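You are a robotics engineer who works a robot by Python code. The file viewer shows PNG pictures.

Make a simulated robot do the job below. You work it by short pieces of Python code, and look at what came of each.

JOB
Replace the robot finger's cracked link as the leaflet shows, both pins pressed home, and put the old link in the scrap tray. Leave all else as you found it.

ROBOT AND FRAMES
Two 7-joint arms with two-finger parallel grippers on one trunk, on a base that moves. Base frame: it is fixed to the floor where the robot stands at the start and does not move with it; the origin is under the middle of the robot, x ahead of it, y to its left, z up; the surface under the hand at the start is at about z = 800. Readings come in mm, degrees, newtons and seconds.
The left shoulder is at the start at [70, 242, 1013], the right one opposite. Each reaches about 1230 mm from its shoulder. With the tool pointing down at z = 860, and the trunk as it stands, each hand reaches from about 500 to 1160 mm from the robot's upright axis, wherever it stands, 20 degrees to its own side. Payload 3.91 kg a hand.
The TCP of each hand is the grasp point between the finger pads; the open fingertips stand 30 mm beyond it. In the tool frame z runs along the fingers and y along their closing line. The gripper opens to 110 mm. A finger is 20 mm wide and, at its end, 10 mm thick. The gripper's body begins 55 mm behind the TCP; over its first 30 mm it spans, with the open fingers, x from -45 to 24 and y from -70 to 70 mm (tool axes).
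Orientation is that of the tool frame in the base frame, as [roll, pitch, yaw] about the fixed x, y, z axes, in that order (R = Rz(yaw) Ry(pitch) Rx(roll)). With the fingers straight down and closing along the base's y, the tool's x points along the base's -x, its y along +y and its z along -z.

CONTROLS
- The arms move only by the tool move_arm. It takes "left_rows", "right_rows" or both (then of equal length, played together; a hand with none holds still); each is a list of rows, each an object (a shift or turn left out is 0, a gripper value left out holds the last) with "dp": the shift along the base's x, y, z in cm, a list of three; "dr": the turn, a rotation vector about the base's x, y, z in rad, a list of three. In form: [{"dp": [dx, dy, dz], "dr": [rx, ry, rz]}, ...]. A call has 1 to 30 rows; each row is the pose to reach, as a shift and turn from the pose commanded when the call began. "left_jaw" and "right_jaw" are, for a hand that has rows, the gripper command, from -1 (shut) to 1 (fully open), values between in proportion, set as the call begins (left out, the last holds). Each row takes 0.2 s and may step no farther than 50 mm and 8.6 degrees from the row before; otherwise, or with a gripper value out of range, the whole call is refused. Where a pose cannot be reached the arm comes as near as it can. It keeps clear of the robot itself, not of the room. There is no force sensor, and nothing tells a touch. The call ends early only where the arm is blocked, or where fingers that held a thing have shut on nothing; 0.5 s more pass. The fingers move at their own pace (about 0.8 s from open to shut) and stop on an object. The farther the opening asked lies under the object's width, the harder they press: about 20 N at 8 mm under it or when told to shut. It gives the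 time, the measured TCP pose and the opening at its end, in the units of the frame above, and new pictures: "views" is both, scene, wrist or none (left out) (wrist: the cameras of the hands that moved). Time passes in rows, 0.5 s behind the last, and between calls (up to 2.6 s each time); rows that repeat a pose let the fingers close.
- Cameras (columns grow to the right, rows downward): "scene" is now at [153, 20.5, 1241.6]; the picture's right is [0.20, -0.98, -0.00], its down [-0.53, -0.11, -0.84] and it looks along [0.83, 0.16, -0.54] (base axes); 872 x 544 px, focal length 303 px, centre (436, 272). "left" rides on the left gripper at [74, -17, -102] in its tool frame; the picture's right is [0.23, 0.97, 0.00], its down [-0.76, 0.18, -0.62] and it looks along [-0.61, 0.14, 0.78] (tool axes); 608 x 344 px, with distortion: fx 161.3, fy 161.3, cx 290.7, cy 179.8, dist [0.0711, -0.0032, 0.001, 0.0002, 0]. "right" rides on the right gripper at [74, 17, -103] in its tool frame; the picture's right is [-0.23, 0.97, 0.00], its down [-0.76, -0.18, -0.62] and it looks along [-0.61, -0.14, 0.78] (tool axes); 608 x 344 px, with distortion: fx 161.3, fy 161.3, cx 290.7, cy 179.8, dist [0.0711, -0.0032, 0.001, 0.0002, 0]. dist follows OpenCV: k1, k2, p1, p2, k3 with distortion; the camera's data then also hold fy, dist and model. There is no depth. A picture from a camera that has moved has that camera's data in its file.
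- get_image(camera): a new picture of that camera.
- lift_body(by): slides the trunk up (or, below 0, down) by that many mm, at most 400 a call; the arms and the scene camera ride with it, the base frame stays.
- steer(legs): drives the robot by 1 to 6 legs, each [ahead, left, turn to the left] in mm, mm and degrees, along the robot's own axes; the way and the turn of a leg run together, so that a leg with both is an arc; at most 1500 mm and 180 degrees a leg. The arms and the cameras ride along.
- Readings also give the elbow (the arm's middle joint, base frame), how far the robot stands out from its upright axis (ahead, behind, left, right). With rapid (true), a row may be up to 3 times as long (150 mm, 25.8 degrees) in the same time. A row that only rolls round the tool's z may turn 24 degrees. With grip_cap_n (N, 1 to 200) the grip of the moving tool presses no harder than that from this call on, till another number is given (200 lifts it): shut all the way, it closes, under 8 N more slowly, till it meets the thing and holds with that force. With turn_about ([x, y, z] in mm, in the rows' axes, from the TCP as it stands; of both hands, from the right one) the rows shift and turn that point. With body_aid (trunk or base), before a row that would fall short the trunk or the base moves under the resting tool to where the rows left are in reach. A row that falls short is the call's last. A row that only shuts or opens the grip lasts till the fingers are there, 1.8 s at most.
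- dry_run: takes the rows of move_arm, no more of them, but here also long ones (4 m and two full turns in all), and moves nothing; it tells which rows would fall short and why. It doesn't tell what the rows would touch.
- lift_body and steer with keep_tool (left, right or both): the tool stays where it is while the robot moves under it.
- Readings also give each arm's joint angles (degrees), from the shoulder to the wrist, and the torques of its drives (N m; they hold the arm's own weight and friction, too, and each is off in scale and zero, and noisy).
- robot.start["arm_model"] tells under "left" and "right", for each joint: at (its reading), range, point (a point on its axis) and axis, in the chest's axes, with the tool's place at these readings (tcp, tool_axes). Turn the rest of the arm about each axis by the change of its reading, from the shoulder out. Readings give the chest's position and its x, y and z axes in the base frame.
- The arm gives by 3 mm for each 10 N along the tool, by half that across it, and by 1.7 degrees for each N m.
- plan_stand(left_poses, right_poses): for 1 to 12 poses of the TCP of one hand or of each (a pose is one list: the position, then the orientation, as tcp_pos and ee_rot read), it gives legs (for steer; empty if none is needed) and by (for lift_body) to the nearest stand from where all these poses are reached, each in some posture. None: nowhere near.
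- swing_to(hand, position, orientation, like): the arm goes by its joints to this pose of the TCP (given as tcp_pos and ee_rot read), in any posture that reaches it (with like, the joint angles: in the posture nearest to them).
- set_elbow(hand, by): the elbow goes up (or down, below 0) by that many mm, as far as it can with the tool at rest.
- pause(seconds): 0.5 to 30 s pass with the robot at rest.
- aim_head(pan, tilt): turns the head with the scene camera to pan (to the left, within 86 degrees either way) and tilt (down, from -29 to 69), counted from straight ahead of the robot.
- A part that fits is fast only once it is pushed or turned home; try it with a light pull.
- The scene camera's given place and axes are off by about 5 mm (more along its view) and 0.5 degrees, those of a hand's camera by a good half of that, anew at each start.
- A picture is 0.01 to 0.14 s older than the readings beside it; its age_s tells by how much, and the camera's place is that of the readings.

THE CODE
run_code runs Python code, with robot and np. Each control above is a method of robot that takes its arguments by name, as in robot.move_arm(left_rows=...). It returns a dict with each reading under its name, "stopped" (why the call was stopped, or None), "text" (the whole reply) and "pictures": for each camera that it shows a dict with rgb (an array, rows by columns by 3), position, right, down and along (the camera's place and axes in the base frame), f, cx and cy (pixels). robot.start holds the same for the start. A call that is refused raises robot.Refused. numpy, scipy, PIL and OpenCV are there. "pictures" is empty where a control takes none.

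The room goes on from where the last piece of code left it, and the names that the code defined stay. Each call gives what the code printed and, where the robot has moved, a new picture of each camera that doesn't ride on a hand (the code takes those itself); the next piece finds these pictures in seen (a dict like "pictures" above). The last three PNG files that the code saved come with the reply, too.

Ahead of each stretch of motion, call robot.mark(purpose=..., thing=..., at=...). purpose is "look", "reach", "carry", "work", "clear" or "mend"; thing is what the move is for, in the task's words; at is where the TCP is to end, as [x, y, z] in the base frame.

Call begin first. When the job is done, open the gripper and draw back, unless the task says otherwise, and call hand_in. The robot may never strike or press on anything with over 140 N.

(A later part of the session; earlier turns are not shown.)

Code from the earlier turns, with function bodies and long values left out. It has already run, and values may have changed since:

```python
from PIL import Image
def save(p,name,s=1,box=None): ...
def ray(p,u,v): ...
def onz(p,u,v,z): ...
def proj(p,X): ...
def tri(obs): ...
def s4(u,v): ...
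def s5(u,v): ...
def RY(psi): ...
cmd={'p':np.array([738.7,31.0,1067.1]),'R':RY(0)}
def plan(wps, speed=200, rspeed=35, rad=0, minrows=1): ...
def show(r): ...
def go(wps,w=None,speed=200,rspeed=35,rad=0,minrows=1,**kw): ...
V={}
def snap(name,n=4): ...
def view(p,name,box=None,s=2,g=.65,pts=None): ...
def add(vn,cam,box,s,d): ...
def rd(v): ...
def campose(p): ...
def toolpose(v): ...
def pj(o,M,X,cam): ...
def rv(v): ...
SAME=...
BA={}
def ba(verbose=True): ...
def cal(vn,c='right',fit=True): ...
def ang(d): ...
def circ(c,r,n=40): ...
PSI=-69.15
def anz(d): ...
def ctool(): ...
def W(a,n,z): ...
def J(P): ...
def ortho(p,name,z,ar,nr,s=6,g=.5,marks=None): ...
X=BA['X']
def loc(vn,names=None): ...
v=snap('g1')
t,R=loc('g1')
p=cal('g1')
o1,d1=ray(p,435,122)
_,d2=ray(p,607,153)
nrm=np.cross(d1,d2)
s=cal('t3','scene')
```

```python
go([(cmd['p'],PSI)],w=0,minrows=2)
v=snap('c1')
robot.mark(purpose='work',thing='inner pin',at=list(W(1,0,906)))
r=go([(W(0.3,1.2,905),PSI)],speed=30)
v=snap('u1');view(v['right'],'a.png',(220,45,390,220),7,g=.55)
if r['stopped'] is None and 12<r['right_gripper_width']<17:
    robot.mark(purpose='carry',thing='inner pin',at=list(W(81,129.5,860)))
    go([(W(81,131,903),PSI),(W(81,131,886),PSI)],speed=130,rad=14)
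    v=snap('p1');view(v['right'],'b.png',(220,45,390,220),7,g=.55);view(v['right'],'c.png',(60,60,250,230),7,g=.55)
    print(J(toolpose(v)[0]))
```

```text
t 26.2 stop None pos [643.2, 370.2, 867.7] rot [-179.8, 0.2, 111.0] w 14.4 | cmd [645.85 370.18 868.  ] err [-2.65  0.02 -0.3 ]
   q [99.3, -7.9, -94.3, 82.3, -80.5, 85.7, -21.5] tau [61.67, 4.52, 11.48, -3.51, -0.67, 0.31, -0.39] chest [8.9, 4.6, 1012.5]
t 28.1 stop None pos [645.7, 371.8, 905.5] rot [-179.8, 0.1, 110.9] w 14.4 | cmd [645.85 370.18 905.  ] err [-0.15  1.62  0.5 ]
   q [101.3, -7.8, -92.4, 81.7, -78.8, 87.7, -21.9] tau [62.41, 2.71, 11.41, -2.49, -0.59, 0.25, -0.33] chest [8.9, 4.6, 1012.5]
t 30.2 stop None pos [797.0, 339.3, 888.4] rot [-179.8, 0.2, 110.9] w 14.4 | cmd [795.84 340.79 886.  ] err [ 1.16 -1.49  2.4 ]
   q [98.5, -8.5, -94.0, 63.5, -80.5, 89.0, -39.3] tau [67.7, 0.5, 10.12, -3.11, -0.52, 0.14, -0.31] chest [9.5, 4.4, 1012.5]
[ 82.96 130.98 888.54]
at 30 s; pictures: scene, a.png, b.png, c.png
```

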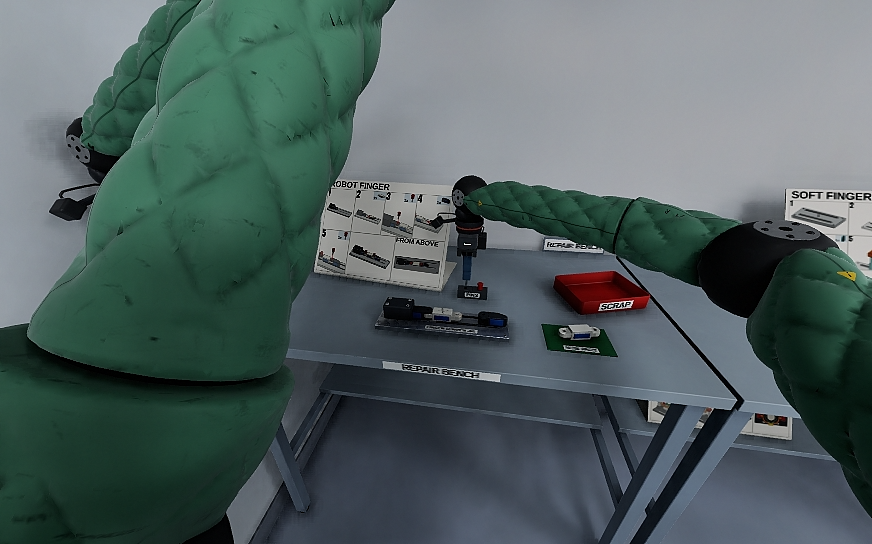

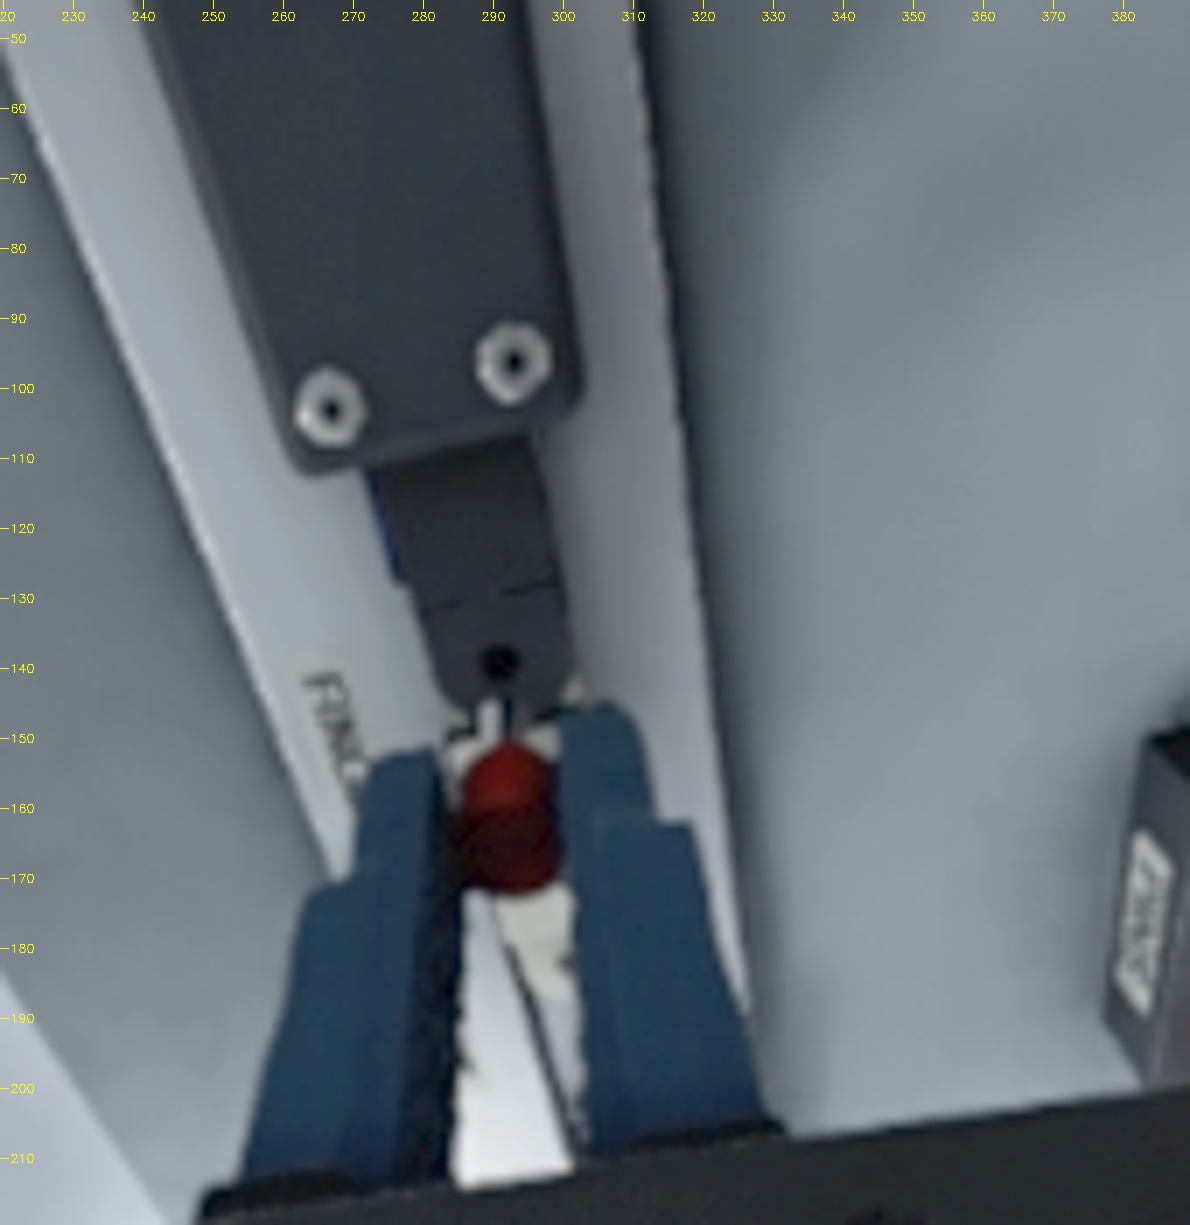

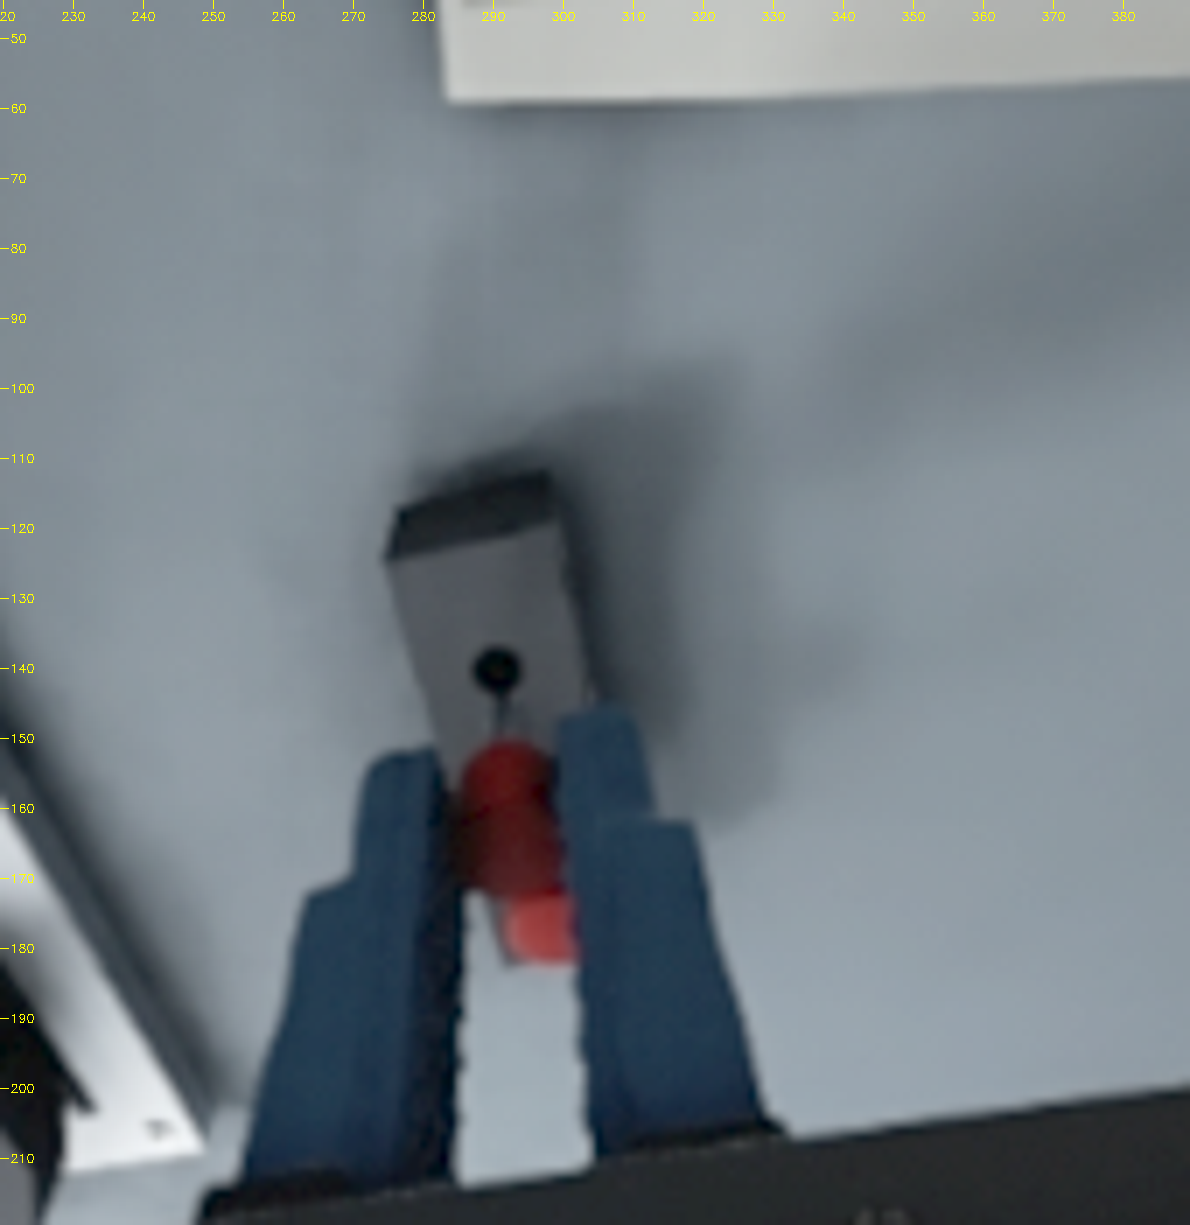

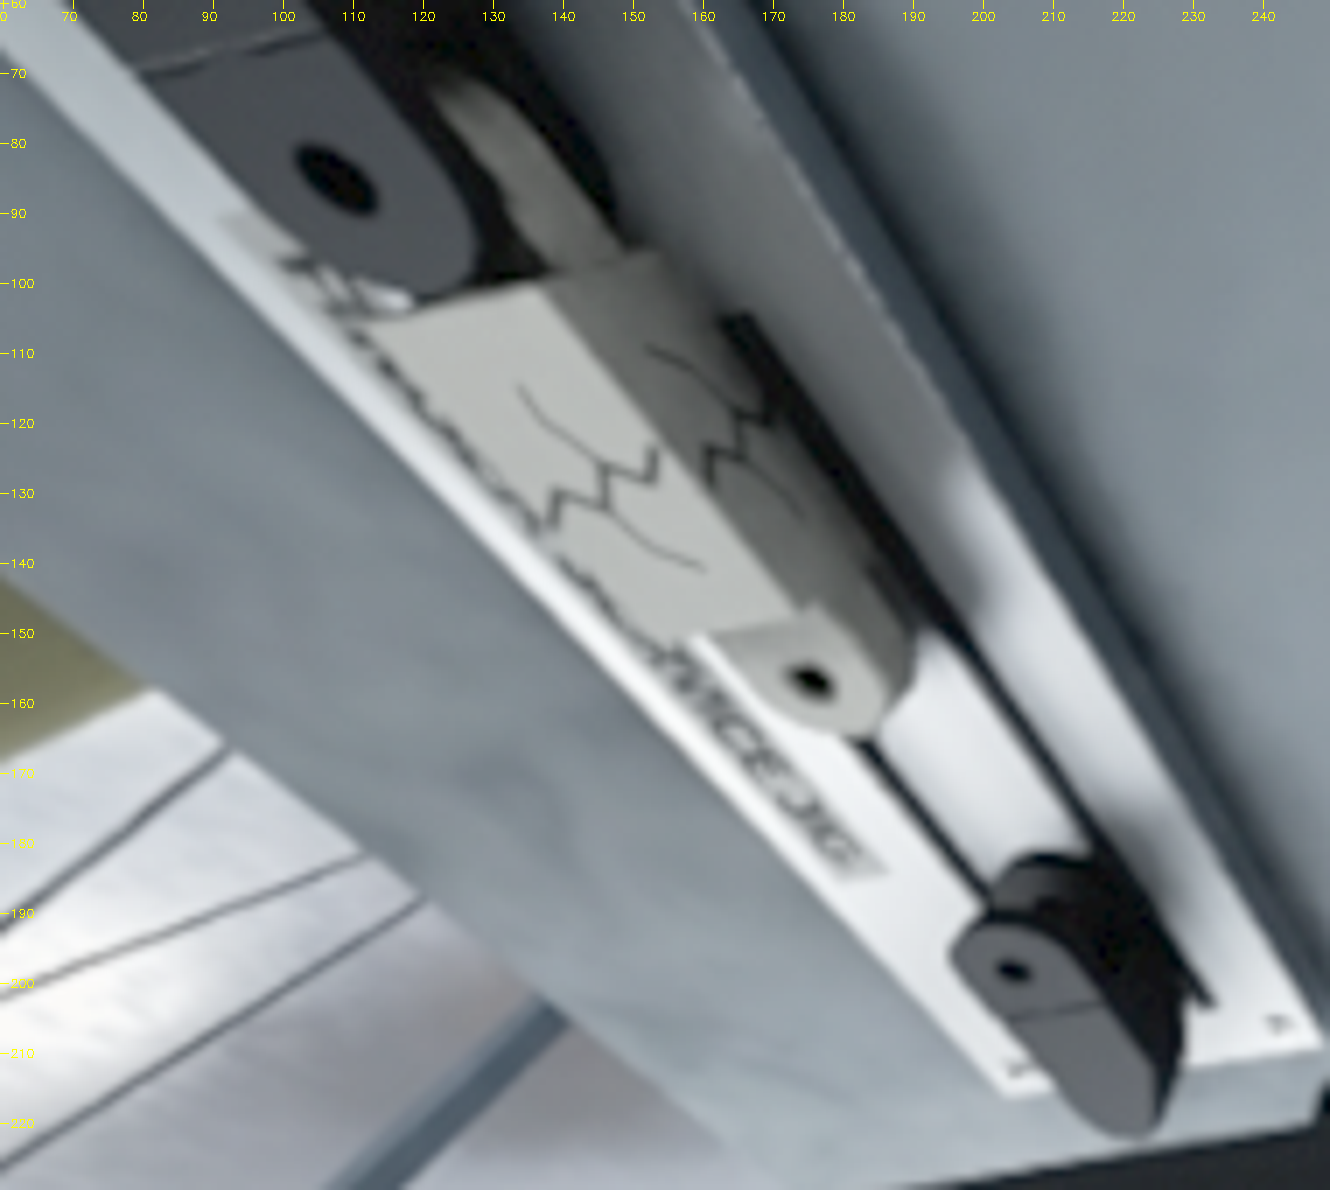

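```python
add('u1','right',(220,45),7,dict(bs1=(331,409),bs2=(514,361),H1=(500,662)))
add('p1','right',(220,45),7,dict(hA=(497,669),hdb1=(397,508),hd1=(556,519)))
add('p1','right',(60,60),7,dict(H1=(336,180),ck1=(604,467),ck2=(604,508),railB=(1210,1006),scB=(1279,1024),plFR=(1003,1096),TH=(1014,971),LH=(811,681)))
add('g1','right',(220,45),7,dict(LH=(591,1091)))
SAME[2].append('H1');SAME.append(['bs1','bs2'])
ba(False);X=BA['X']
for k in['pin1','H1','H2','hA','hB','LH','bs1','bs2','ck1','scB']: print(k,J(X[k]))
t,R=loc('p1');print('hole in tool',R.T@(X['hA']-t))
def side(ims,name): Image.fromarray(np.hstack([np.array(Image.open(i)) for i in ims])).save(name)
import os
def multi(vs,name,box,s,g=.5,cam='right',pts=None):
    L=[]
    for k in vs: view(V[k][cam],'/tmp/x.png',box,s,g,pts);L.append(np.array(Image.open('/tmp/x.png')))
    Image.fromarray(np.hstack(L)).save(name)
multi(['u1','p1','u2'],'a.png',(280,132,304,178),20)
multi(['u1','p1'],'b.png',(415,265,490,315),9,cam='scene')
```

```text
hand [ 4.1  -0.69  1.53  0.18 -0.07 -0.02] sd [0.51 0.32 0.66 0.09 0.11 0.09] 
scene [-2.28  5.35 -3.29 -0.03 -0.02  0.08] d 1.2130715696142191 rms 0.8341873954737756
pin1 [  0.14  -0.16 851.08]
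H1 [  0.5   -0.28 835.62]
H2 [ 69.98  -0.37 835.48]
hA [ 79.78 129.54 825.49]
hB [119.81 129.64 825.44]
LH [ 70.48  -0.71 828.47]
bs1 [-43.24 -13.35 845.45]
bs2 [-43.37  11.53 845.44]
ck1 [ 32.84   2.56 835.7 ]
scB [180.97  26.09 810.89]
p1 tcp [ 82.89 131.   888.57] cmd [ 81. 131. 886.] e [-0.01  0.07  0.04 -0.03 -0.04 -0.02] res {'hA': 0.1, 'plFR': 0.4, 'scB': 0.2, 'railB': 0.4, 'hd1': 0.6, 'hdb1': 0.2, 'ck1': 0.9, 'ck2': 0.2, 'H1': 0.0, 'LH': 0.1}
   tool z [ 0.12 -0.06] yaw vs jig 0.18
hole in tool [ 3.25 -1.38 63.08]
at 30 s; pictures: a.png, x.png, b.png
```

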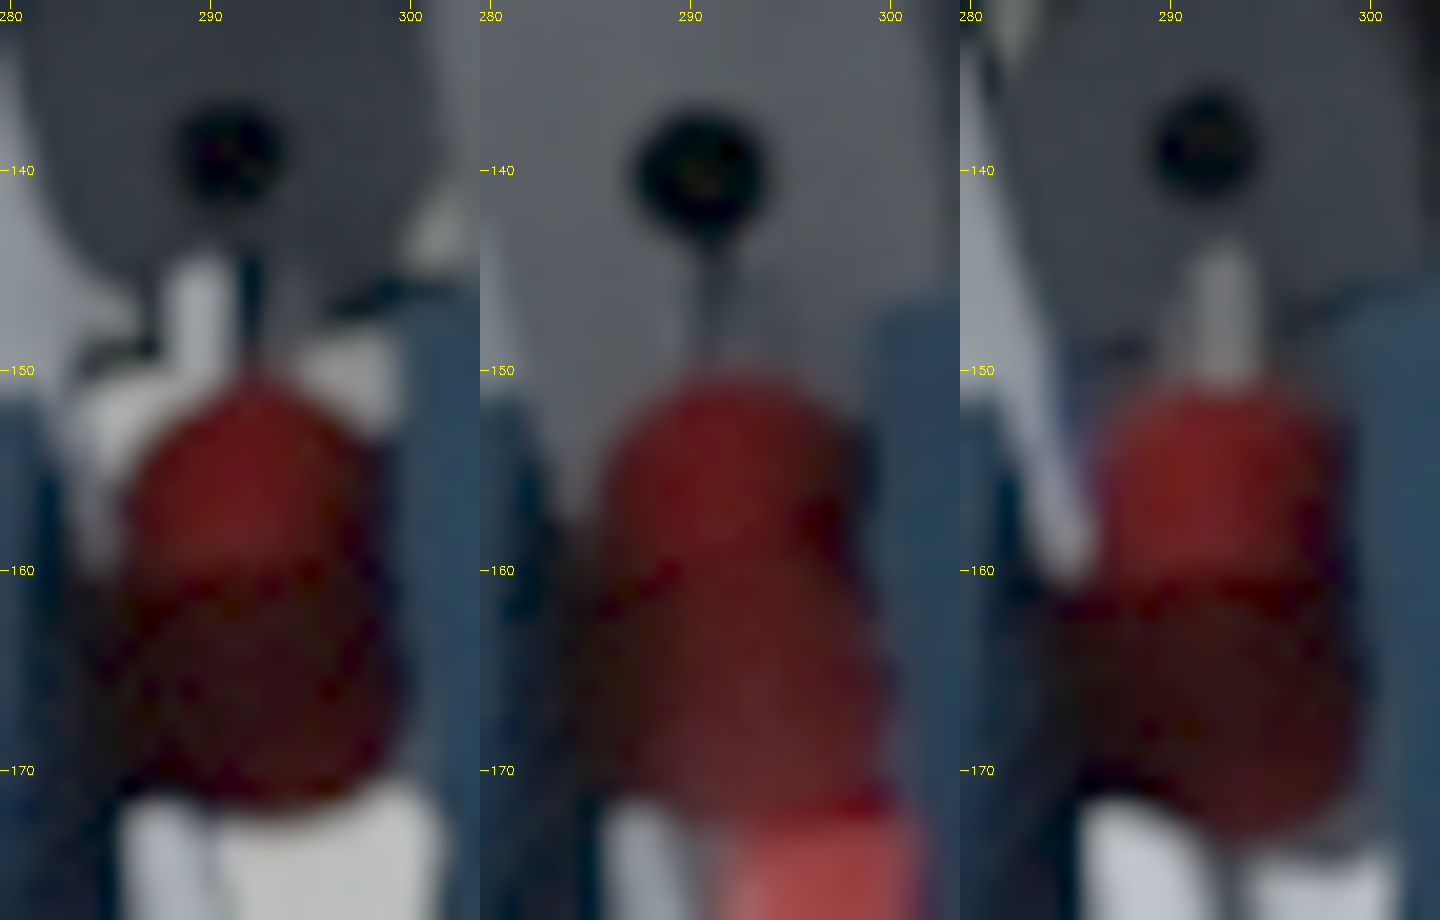

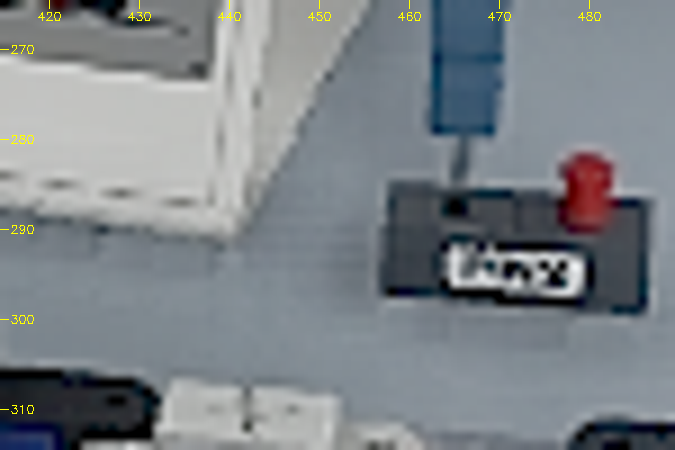

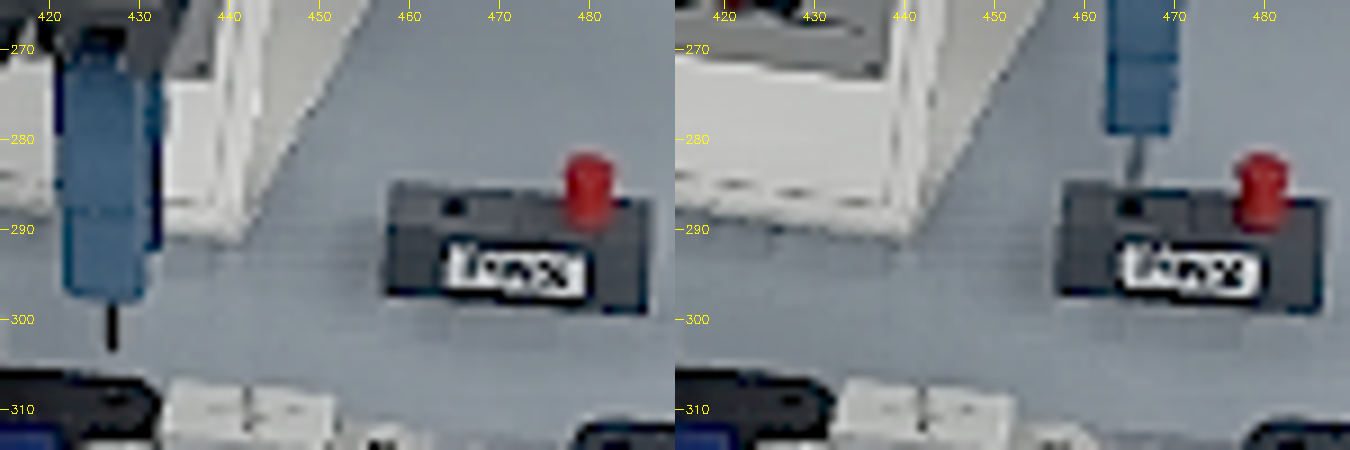

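```python
import io
def multi(vs,name,box,s,g=.5,cam='right',pts=None):
    L=[]
    for k in vs: view(V[k][cam],'/tmp/x.bmp',box,s,g,pts);L.append(np.array(Image.open('/tmp/x.bmp')))
    Image.fromarray(np.hstack(L)).save(name)
go([(W(79.2,130.2,883),PSI),(W(79.3,130.2,858.5),PSI)],speed=22)
v=snap('p1b');view(v['right'],'a.png',(240,100,350,200),8,g=.55);view(v['scene'],'b.png',(430,240,530,320),10)
print(J(toolpose(v)[0]))
```

```text
t 32.2 stop None pos [792.5, 342.3, 860.0] rot [-179.9, 0.2, 111.0] w 14.4 | cmd [794.49 342.09 858.5 ] err [-1.99  0.21  1.5 ]
   q [97.0, -8.5, -95.0, 64.1, -81.6, 87.4, -38.8] tau [68.54, 0.47, 9.83, -3.07, -0.52, 0.35, -0.51] chest [9.5, 4.5, 1012.5]
[ 80.88 128.85 859.97]
at 32 s; pictures: scene, a.png, b.png
```

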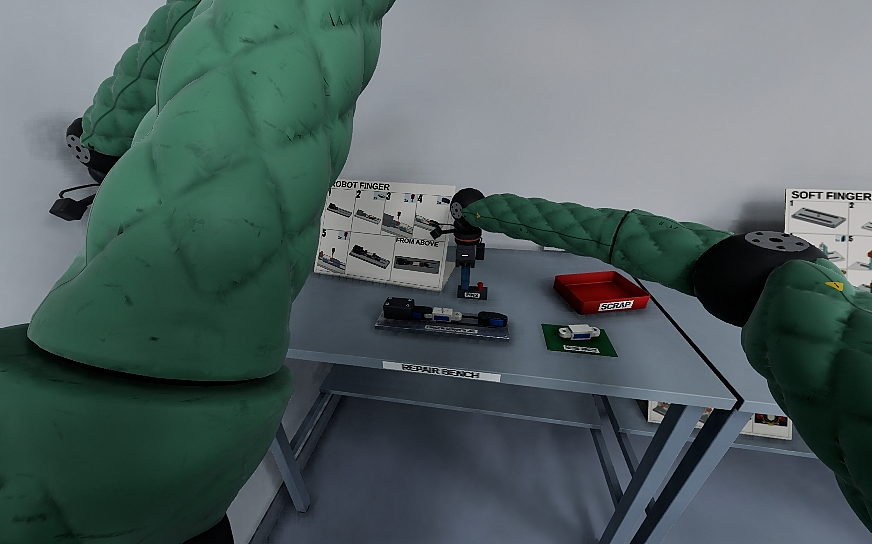

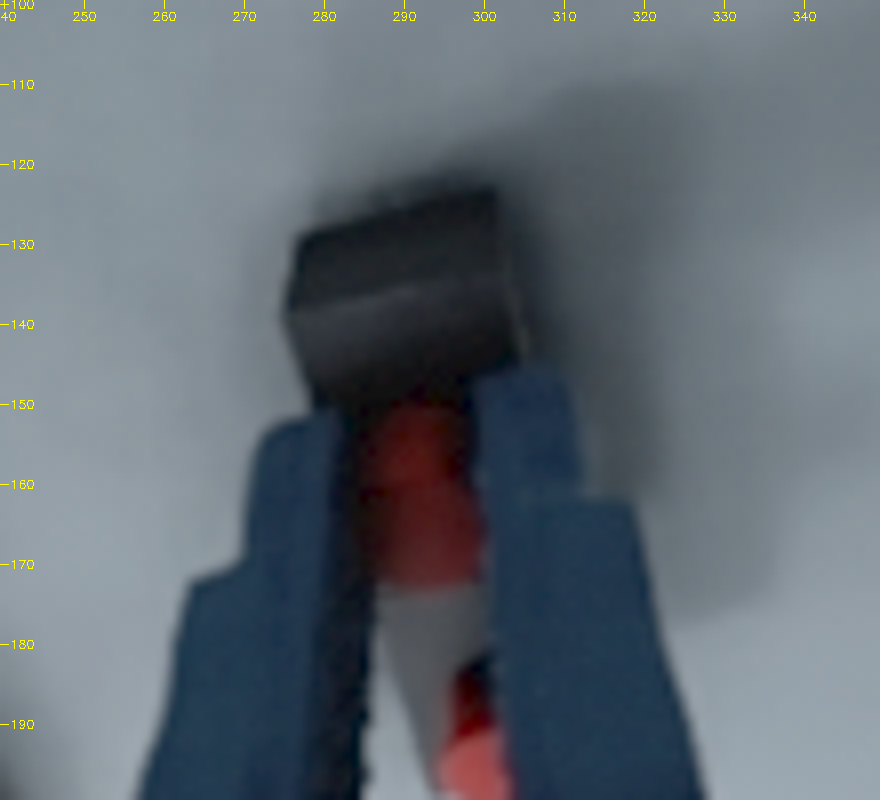

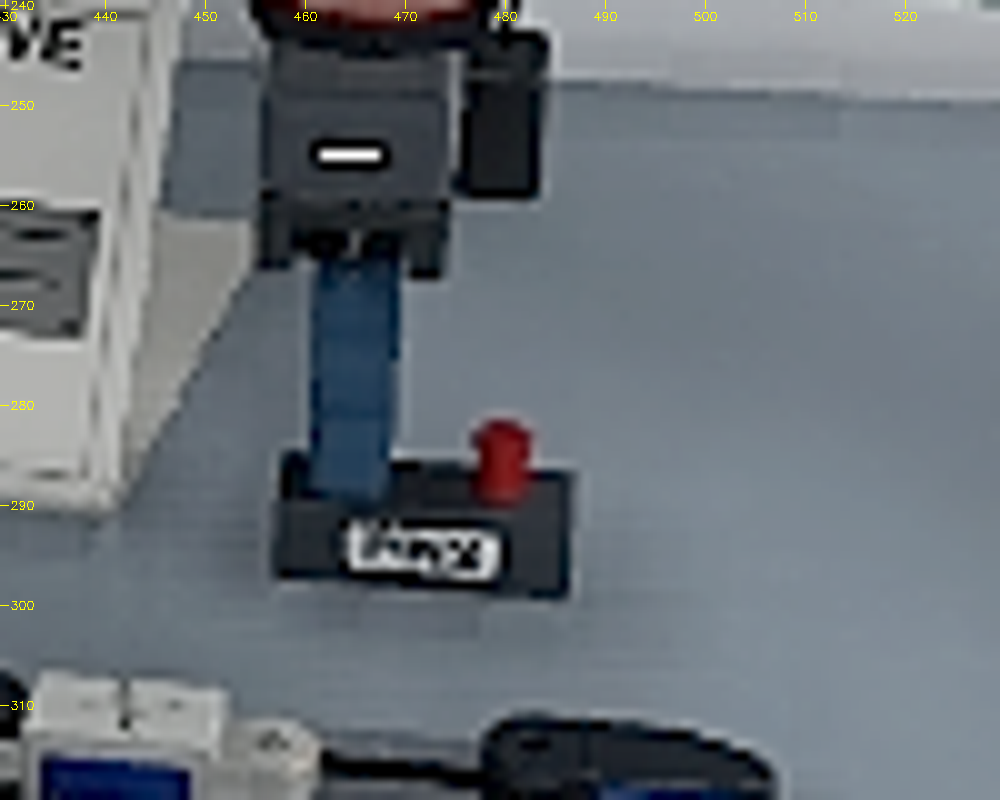

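```python
robot.mark(purpose='clear',thing='inner pin',at=list(W(80,130,885)))
go([(cmd['p'],PSI)],w=42)
v=snap('p1c')
robot.mark(purpose='reach',thing='cracked link',at=list(W(35,-1,849)))
go([(cmd['p']+[0,0,32],PSI),(W(35,1,893),PSI),(W(35,1,847.8),PSI)],speed=130,rad=17)
v=snap('o1');view(v['right'],'a.png',(200,35,370,215),7);view(v['right'],'b.png',(370,100,500,215),7);view(v['scene'],'c.png',(400,260,520,340),10)
print(J(toolpose(v)[0]))
```

```text
t 33.0 stop None pos [795.1, 342.1, 860.0] rot [-179.8, 0.2, 111.0] w 42.4 | cmd [794.49 342.09 858.5 ] err [0.61 0.01 1.5 ]
   q [97.0, -8.6, -95.0, 64.0, -81.5, 87.5, -38.9] tau [69.72, 1.77, 10.63, -2.65, -0.6, 0.32, -0.56] chest [9.4, 4.5, 1012.5]
t 35.3 stop None pos [657.4, 338.9, 848.9] rot [-179.8, 0.2, 110.9] w 42.4 | cmd [657.98 337.66 847.8 ] err [-0.58  1.24  1.1 ]
   q [98.2, -4.8, -95.4, 84.8, -81.7, 84.8, -22.1] tau [63.15, 1.73, 12.52, -3.44, -0.48, 0.17, -0.38] chest [8.7, 4.0, 1012.8]
[ 34.46   0.75 848.62]
at 35 s; pictures: scene, a.png, b.png, c.png
```

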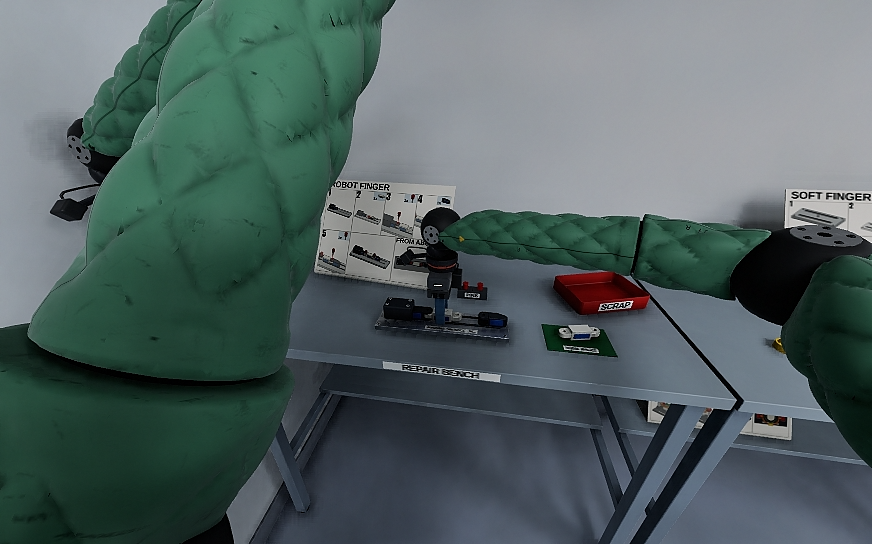

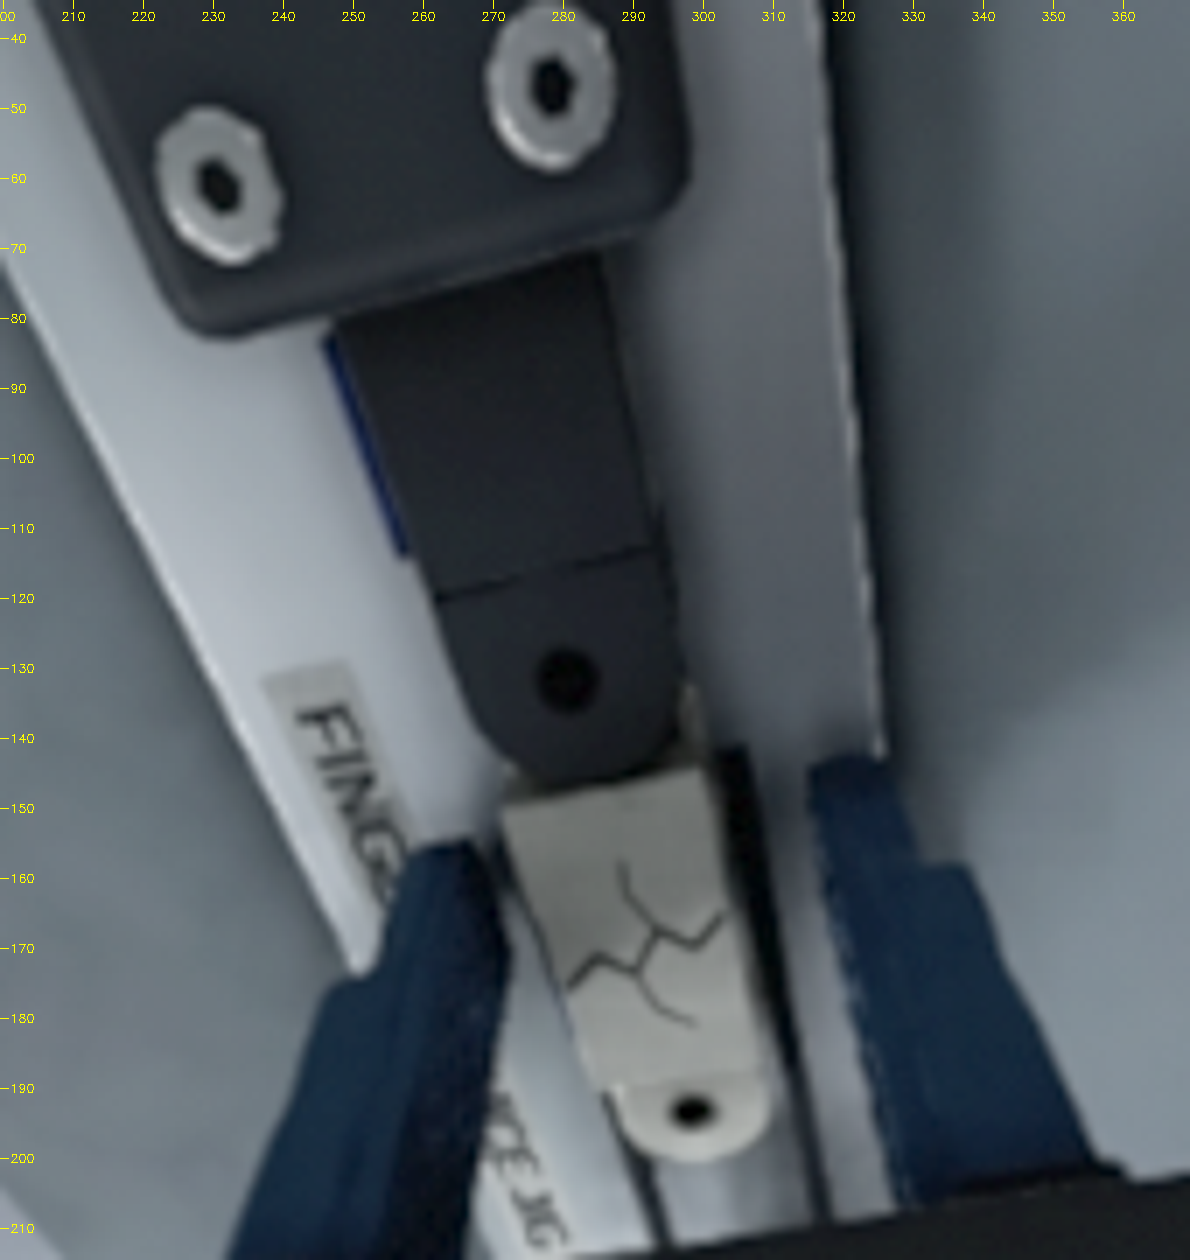

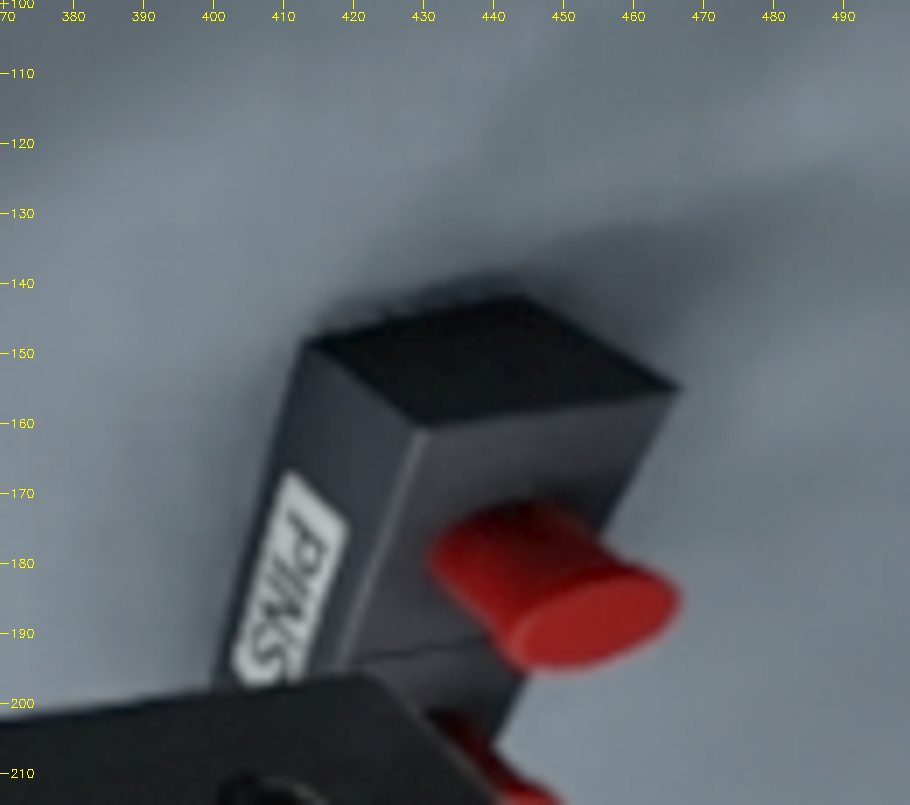

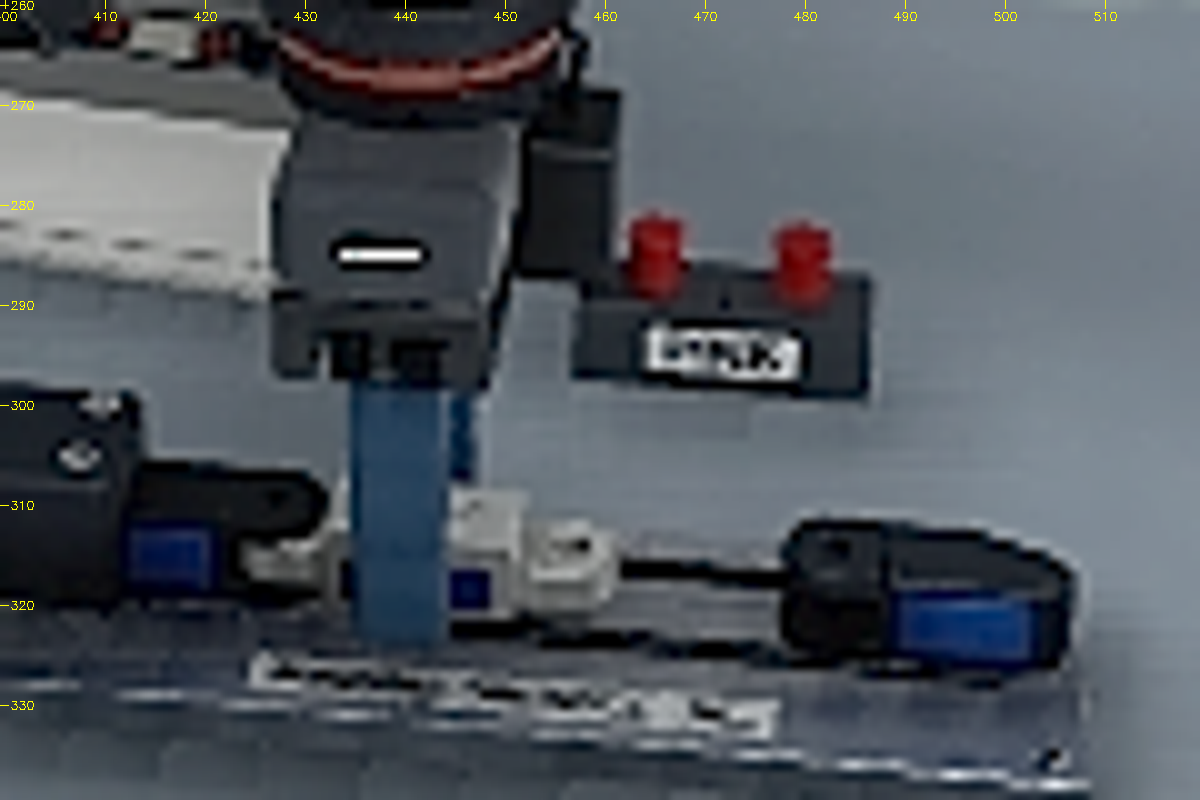

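```python
add('o1','right',(200,35),7,dict(bs1=(219,186),bs2=(552,86),H1=(567,680),ck1=(657,931),ck2=(638,972),LH=(692,1110),lk1=(500,809),lk2=(700,767)))
add('o1','right',(370,100),7,dict(hd1=(685,388),hdb1=(302,341)))
ba(False);X=BA['X']
for k in['pin1','H1','H2','hA','hB','LH','bs1','bs2','ck1','scB','railF','railB','lk1','lk2','lk3','lk4']: print(k,J(X[k]))
t,R=loc('o1')
p=cal('start');s=cal('S1','scene')
def c7(x,y): return (200+(x+.5)/7-.5,45+(y+.5)/7-.5)
def c9(x,y): return (530+(x+.5)/9-.5,265+(y+.5)/9-.5)
for n,a,b in[('rimFL',(795,768),(474,338)),('rimFR',(489,1068),(1073,265)),('rimBL',(1058,955),(228,100)),('nh1',(806,358),(304,594)),('nh2',(631,544),(573,579)),('top',(806,436),(332,538)),('top',(690,555),(507,530)),('mat',(851,72),(150,760)),('mat',(434,414),(782,825)),('mat',(990,394),(97,527))]:
    P_,e=tri([(p,*c7(*a)),(s,*c9(*b))]);print(n,P_,e)
print('rimBR',onz(s,*c9(752,52),831))
```

```text
hand [ 4.05 -0.63  1.58  0.22 -0.06 -0.04] sd [0.49 0.32 0.65 0.08 0.11 0.08] 
scene [-2.17  4.68 -3.26 -0.09 -0.02  0.09] d 1.197802551778761 rms 0.8327739490206187
pin1 [  0.24  -0.29 851.04]
H1 [  0.42  -0.42 835.58]
H2 [ 70.06  -0.49 835.48]
hA [ 79.85 129.46 825.25]
hB [119.89 129.56 825.21]
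LH [ 70.48  -0.77 828.51]
bs1 [-44.21 -12.63 849.46]
bs2 [-44.32  11.54 849.45]
ck1 [ 32.93   2.39 835.72]
scB [181.08  26.   810.83]
railF [170.26 -14.56 813.55]
railB [169.95  14.82 813.51]
lk1 [ 13.19 -11.95 835.6 ]
lk2 [ 13.    11.48 835.56]
lk3 [ 57.66  11.48 835.62]
lk4 [ 57.68 -12.28 835.64]
o1 tcp [ 34.23   1.18 848.56] cmd [ 35.    1.  847.8] e [ 0.32  0.37 -0.06  0.02 -0.01  0.  ] res {'hd1': 0.1, 'hdb1': 0.2, 'lk1': 0.2, 'lk2': 0.3, 'ck1': 0.3, 'ck2': 0.8, 'bs1': 0.0, 'bs2': 0.0, 'H1': 0.2, 'LH': 0.0}
   tool z [ 0.18 -0.21] yaw vs jig 0.2
rimFL [858.04  53.76 835.27] [0.97, 0.97]
rimFR [960.66 -85.41 845.43] [0.96, 0.96]
rimBL [954.05 137.01 841.79] [0.2, 0.2]
nh1 [740.9   74.9  820.21] [0.65, 0.65]
nh2 [778.22  17.43 821.32] [0.25, 0.25]
top [758.82  72.17 826.31] [0.41, 0.41]
top [783.77  34.3  826.35] [0.06, 0.06]
mat [685.4   95.99 800.52] [0.03, 0.03]
mat [735.   -34.08 800.38] [0.57, 0.57]
mat [766.86 127.71 803.4 ] [0.01, 0.01]
rimBR [1095.49   -4.47  831.  ]
at 35 s; pictures: none, as the robot has not moved
```

```python
go([(W(35.3,-1.3,847.8),PSI)],w=0,minrows=1)
v=snap('o2');view(v['right'],'a.png',(200,35,370,215),7)
robot.mark(purpose='work',thing='cracked link',at=list(W(65.5,-1.3,849)))
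go([(W(65.5,-1.3,847.9),PSI)],speed=35)
v=snap('o3');view(v['right'],'b.png',(200,35,370,215),7);view(v['scene'],'c.png',(400,260,520,340),10)
print(J(toolpose(v)[0]))
```

```text
t 36.0 stop None pos [654.5, 337.4, 848.0] rot [180.0, 0.2, 111.0] w 25.4 | cmd [655.93 336.57 847.8 ] err [-1.43  0.83  0.2 ]
   q [98.3, -4.5, -95.5, 85.4, -81.9, 84.6, -21.9] tau [61.01, 0.64, 11.48, -2.87, -0.62, -0.01, -0.54] chest [8.5, 3.9, 1012.8]
t 37.5 stop None pos [664.7, 308.5, 849.3] rot [179.9, 0.2, 111.0] w 25.4 | cmd [666.65 308.33 847.9 ] err [-1.95  0.17  1.4 ]
   q [98.3, -1.5, -95.6, 87.7, -82.2, 84.5, -22.6] tau [62.55, 2.61, 9.37, -2.08, -0.23, 0.47, -0.53] chest [8.9, 3.7, 1012.8]
[ 65.55  -2.05 848.95]
at 38 s; pictures: scene, a.png, b.png, c.png
```

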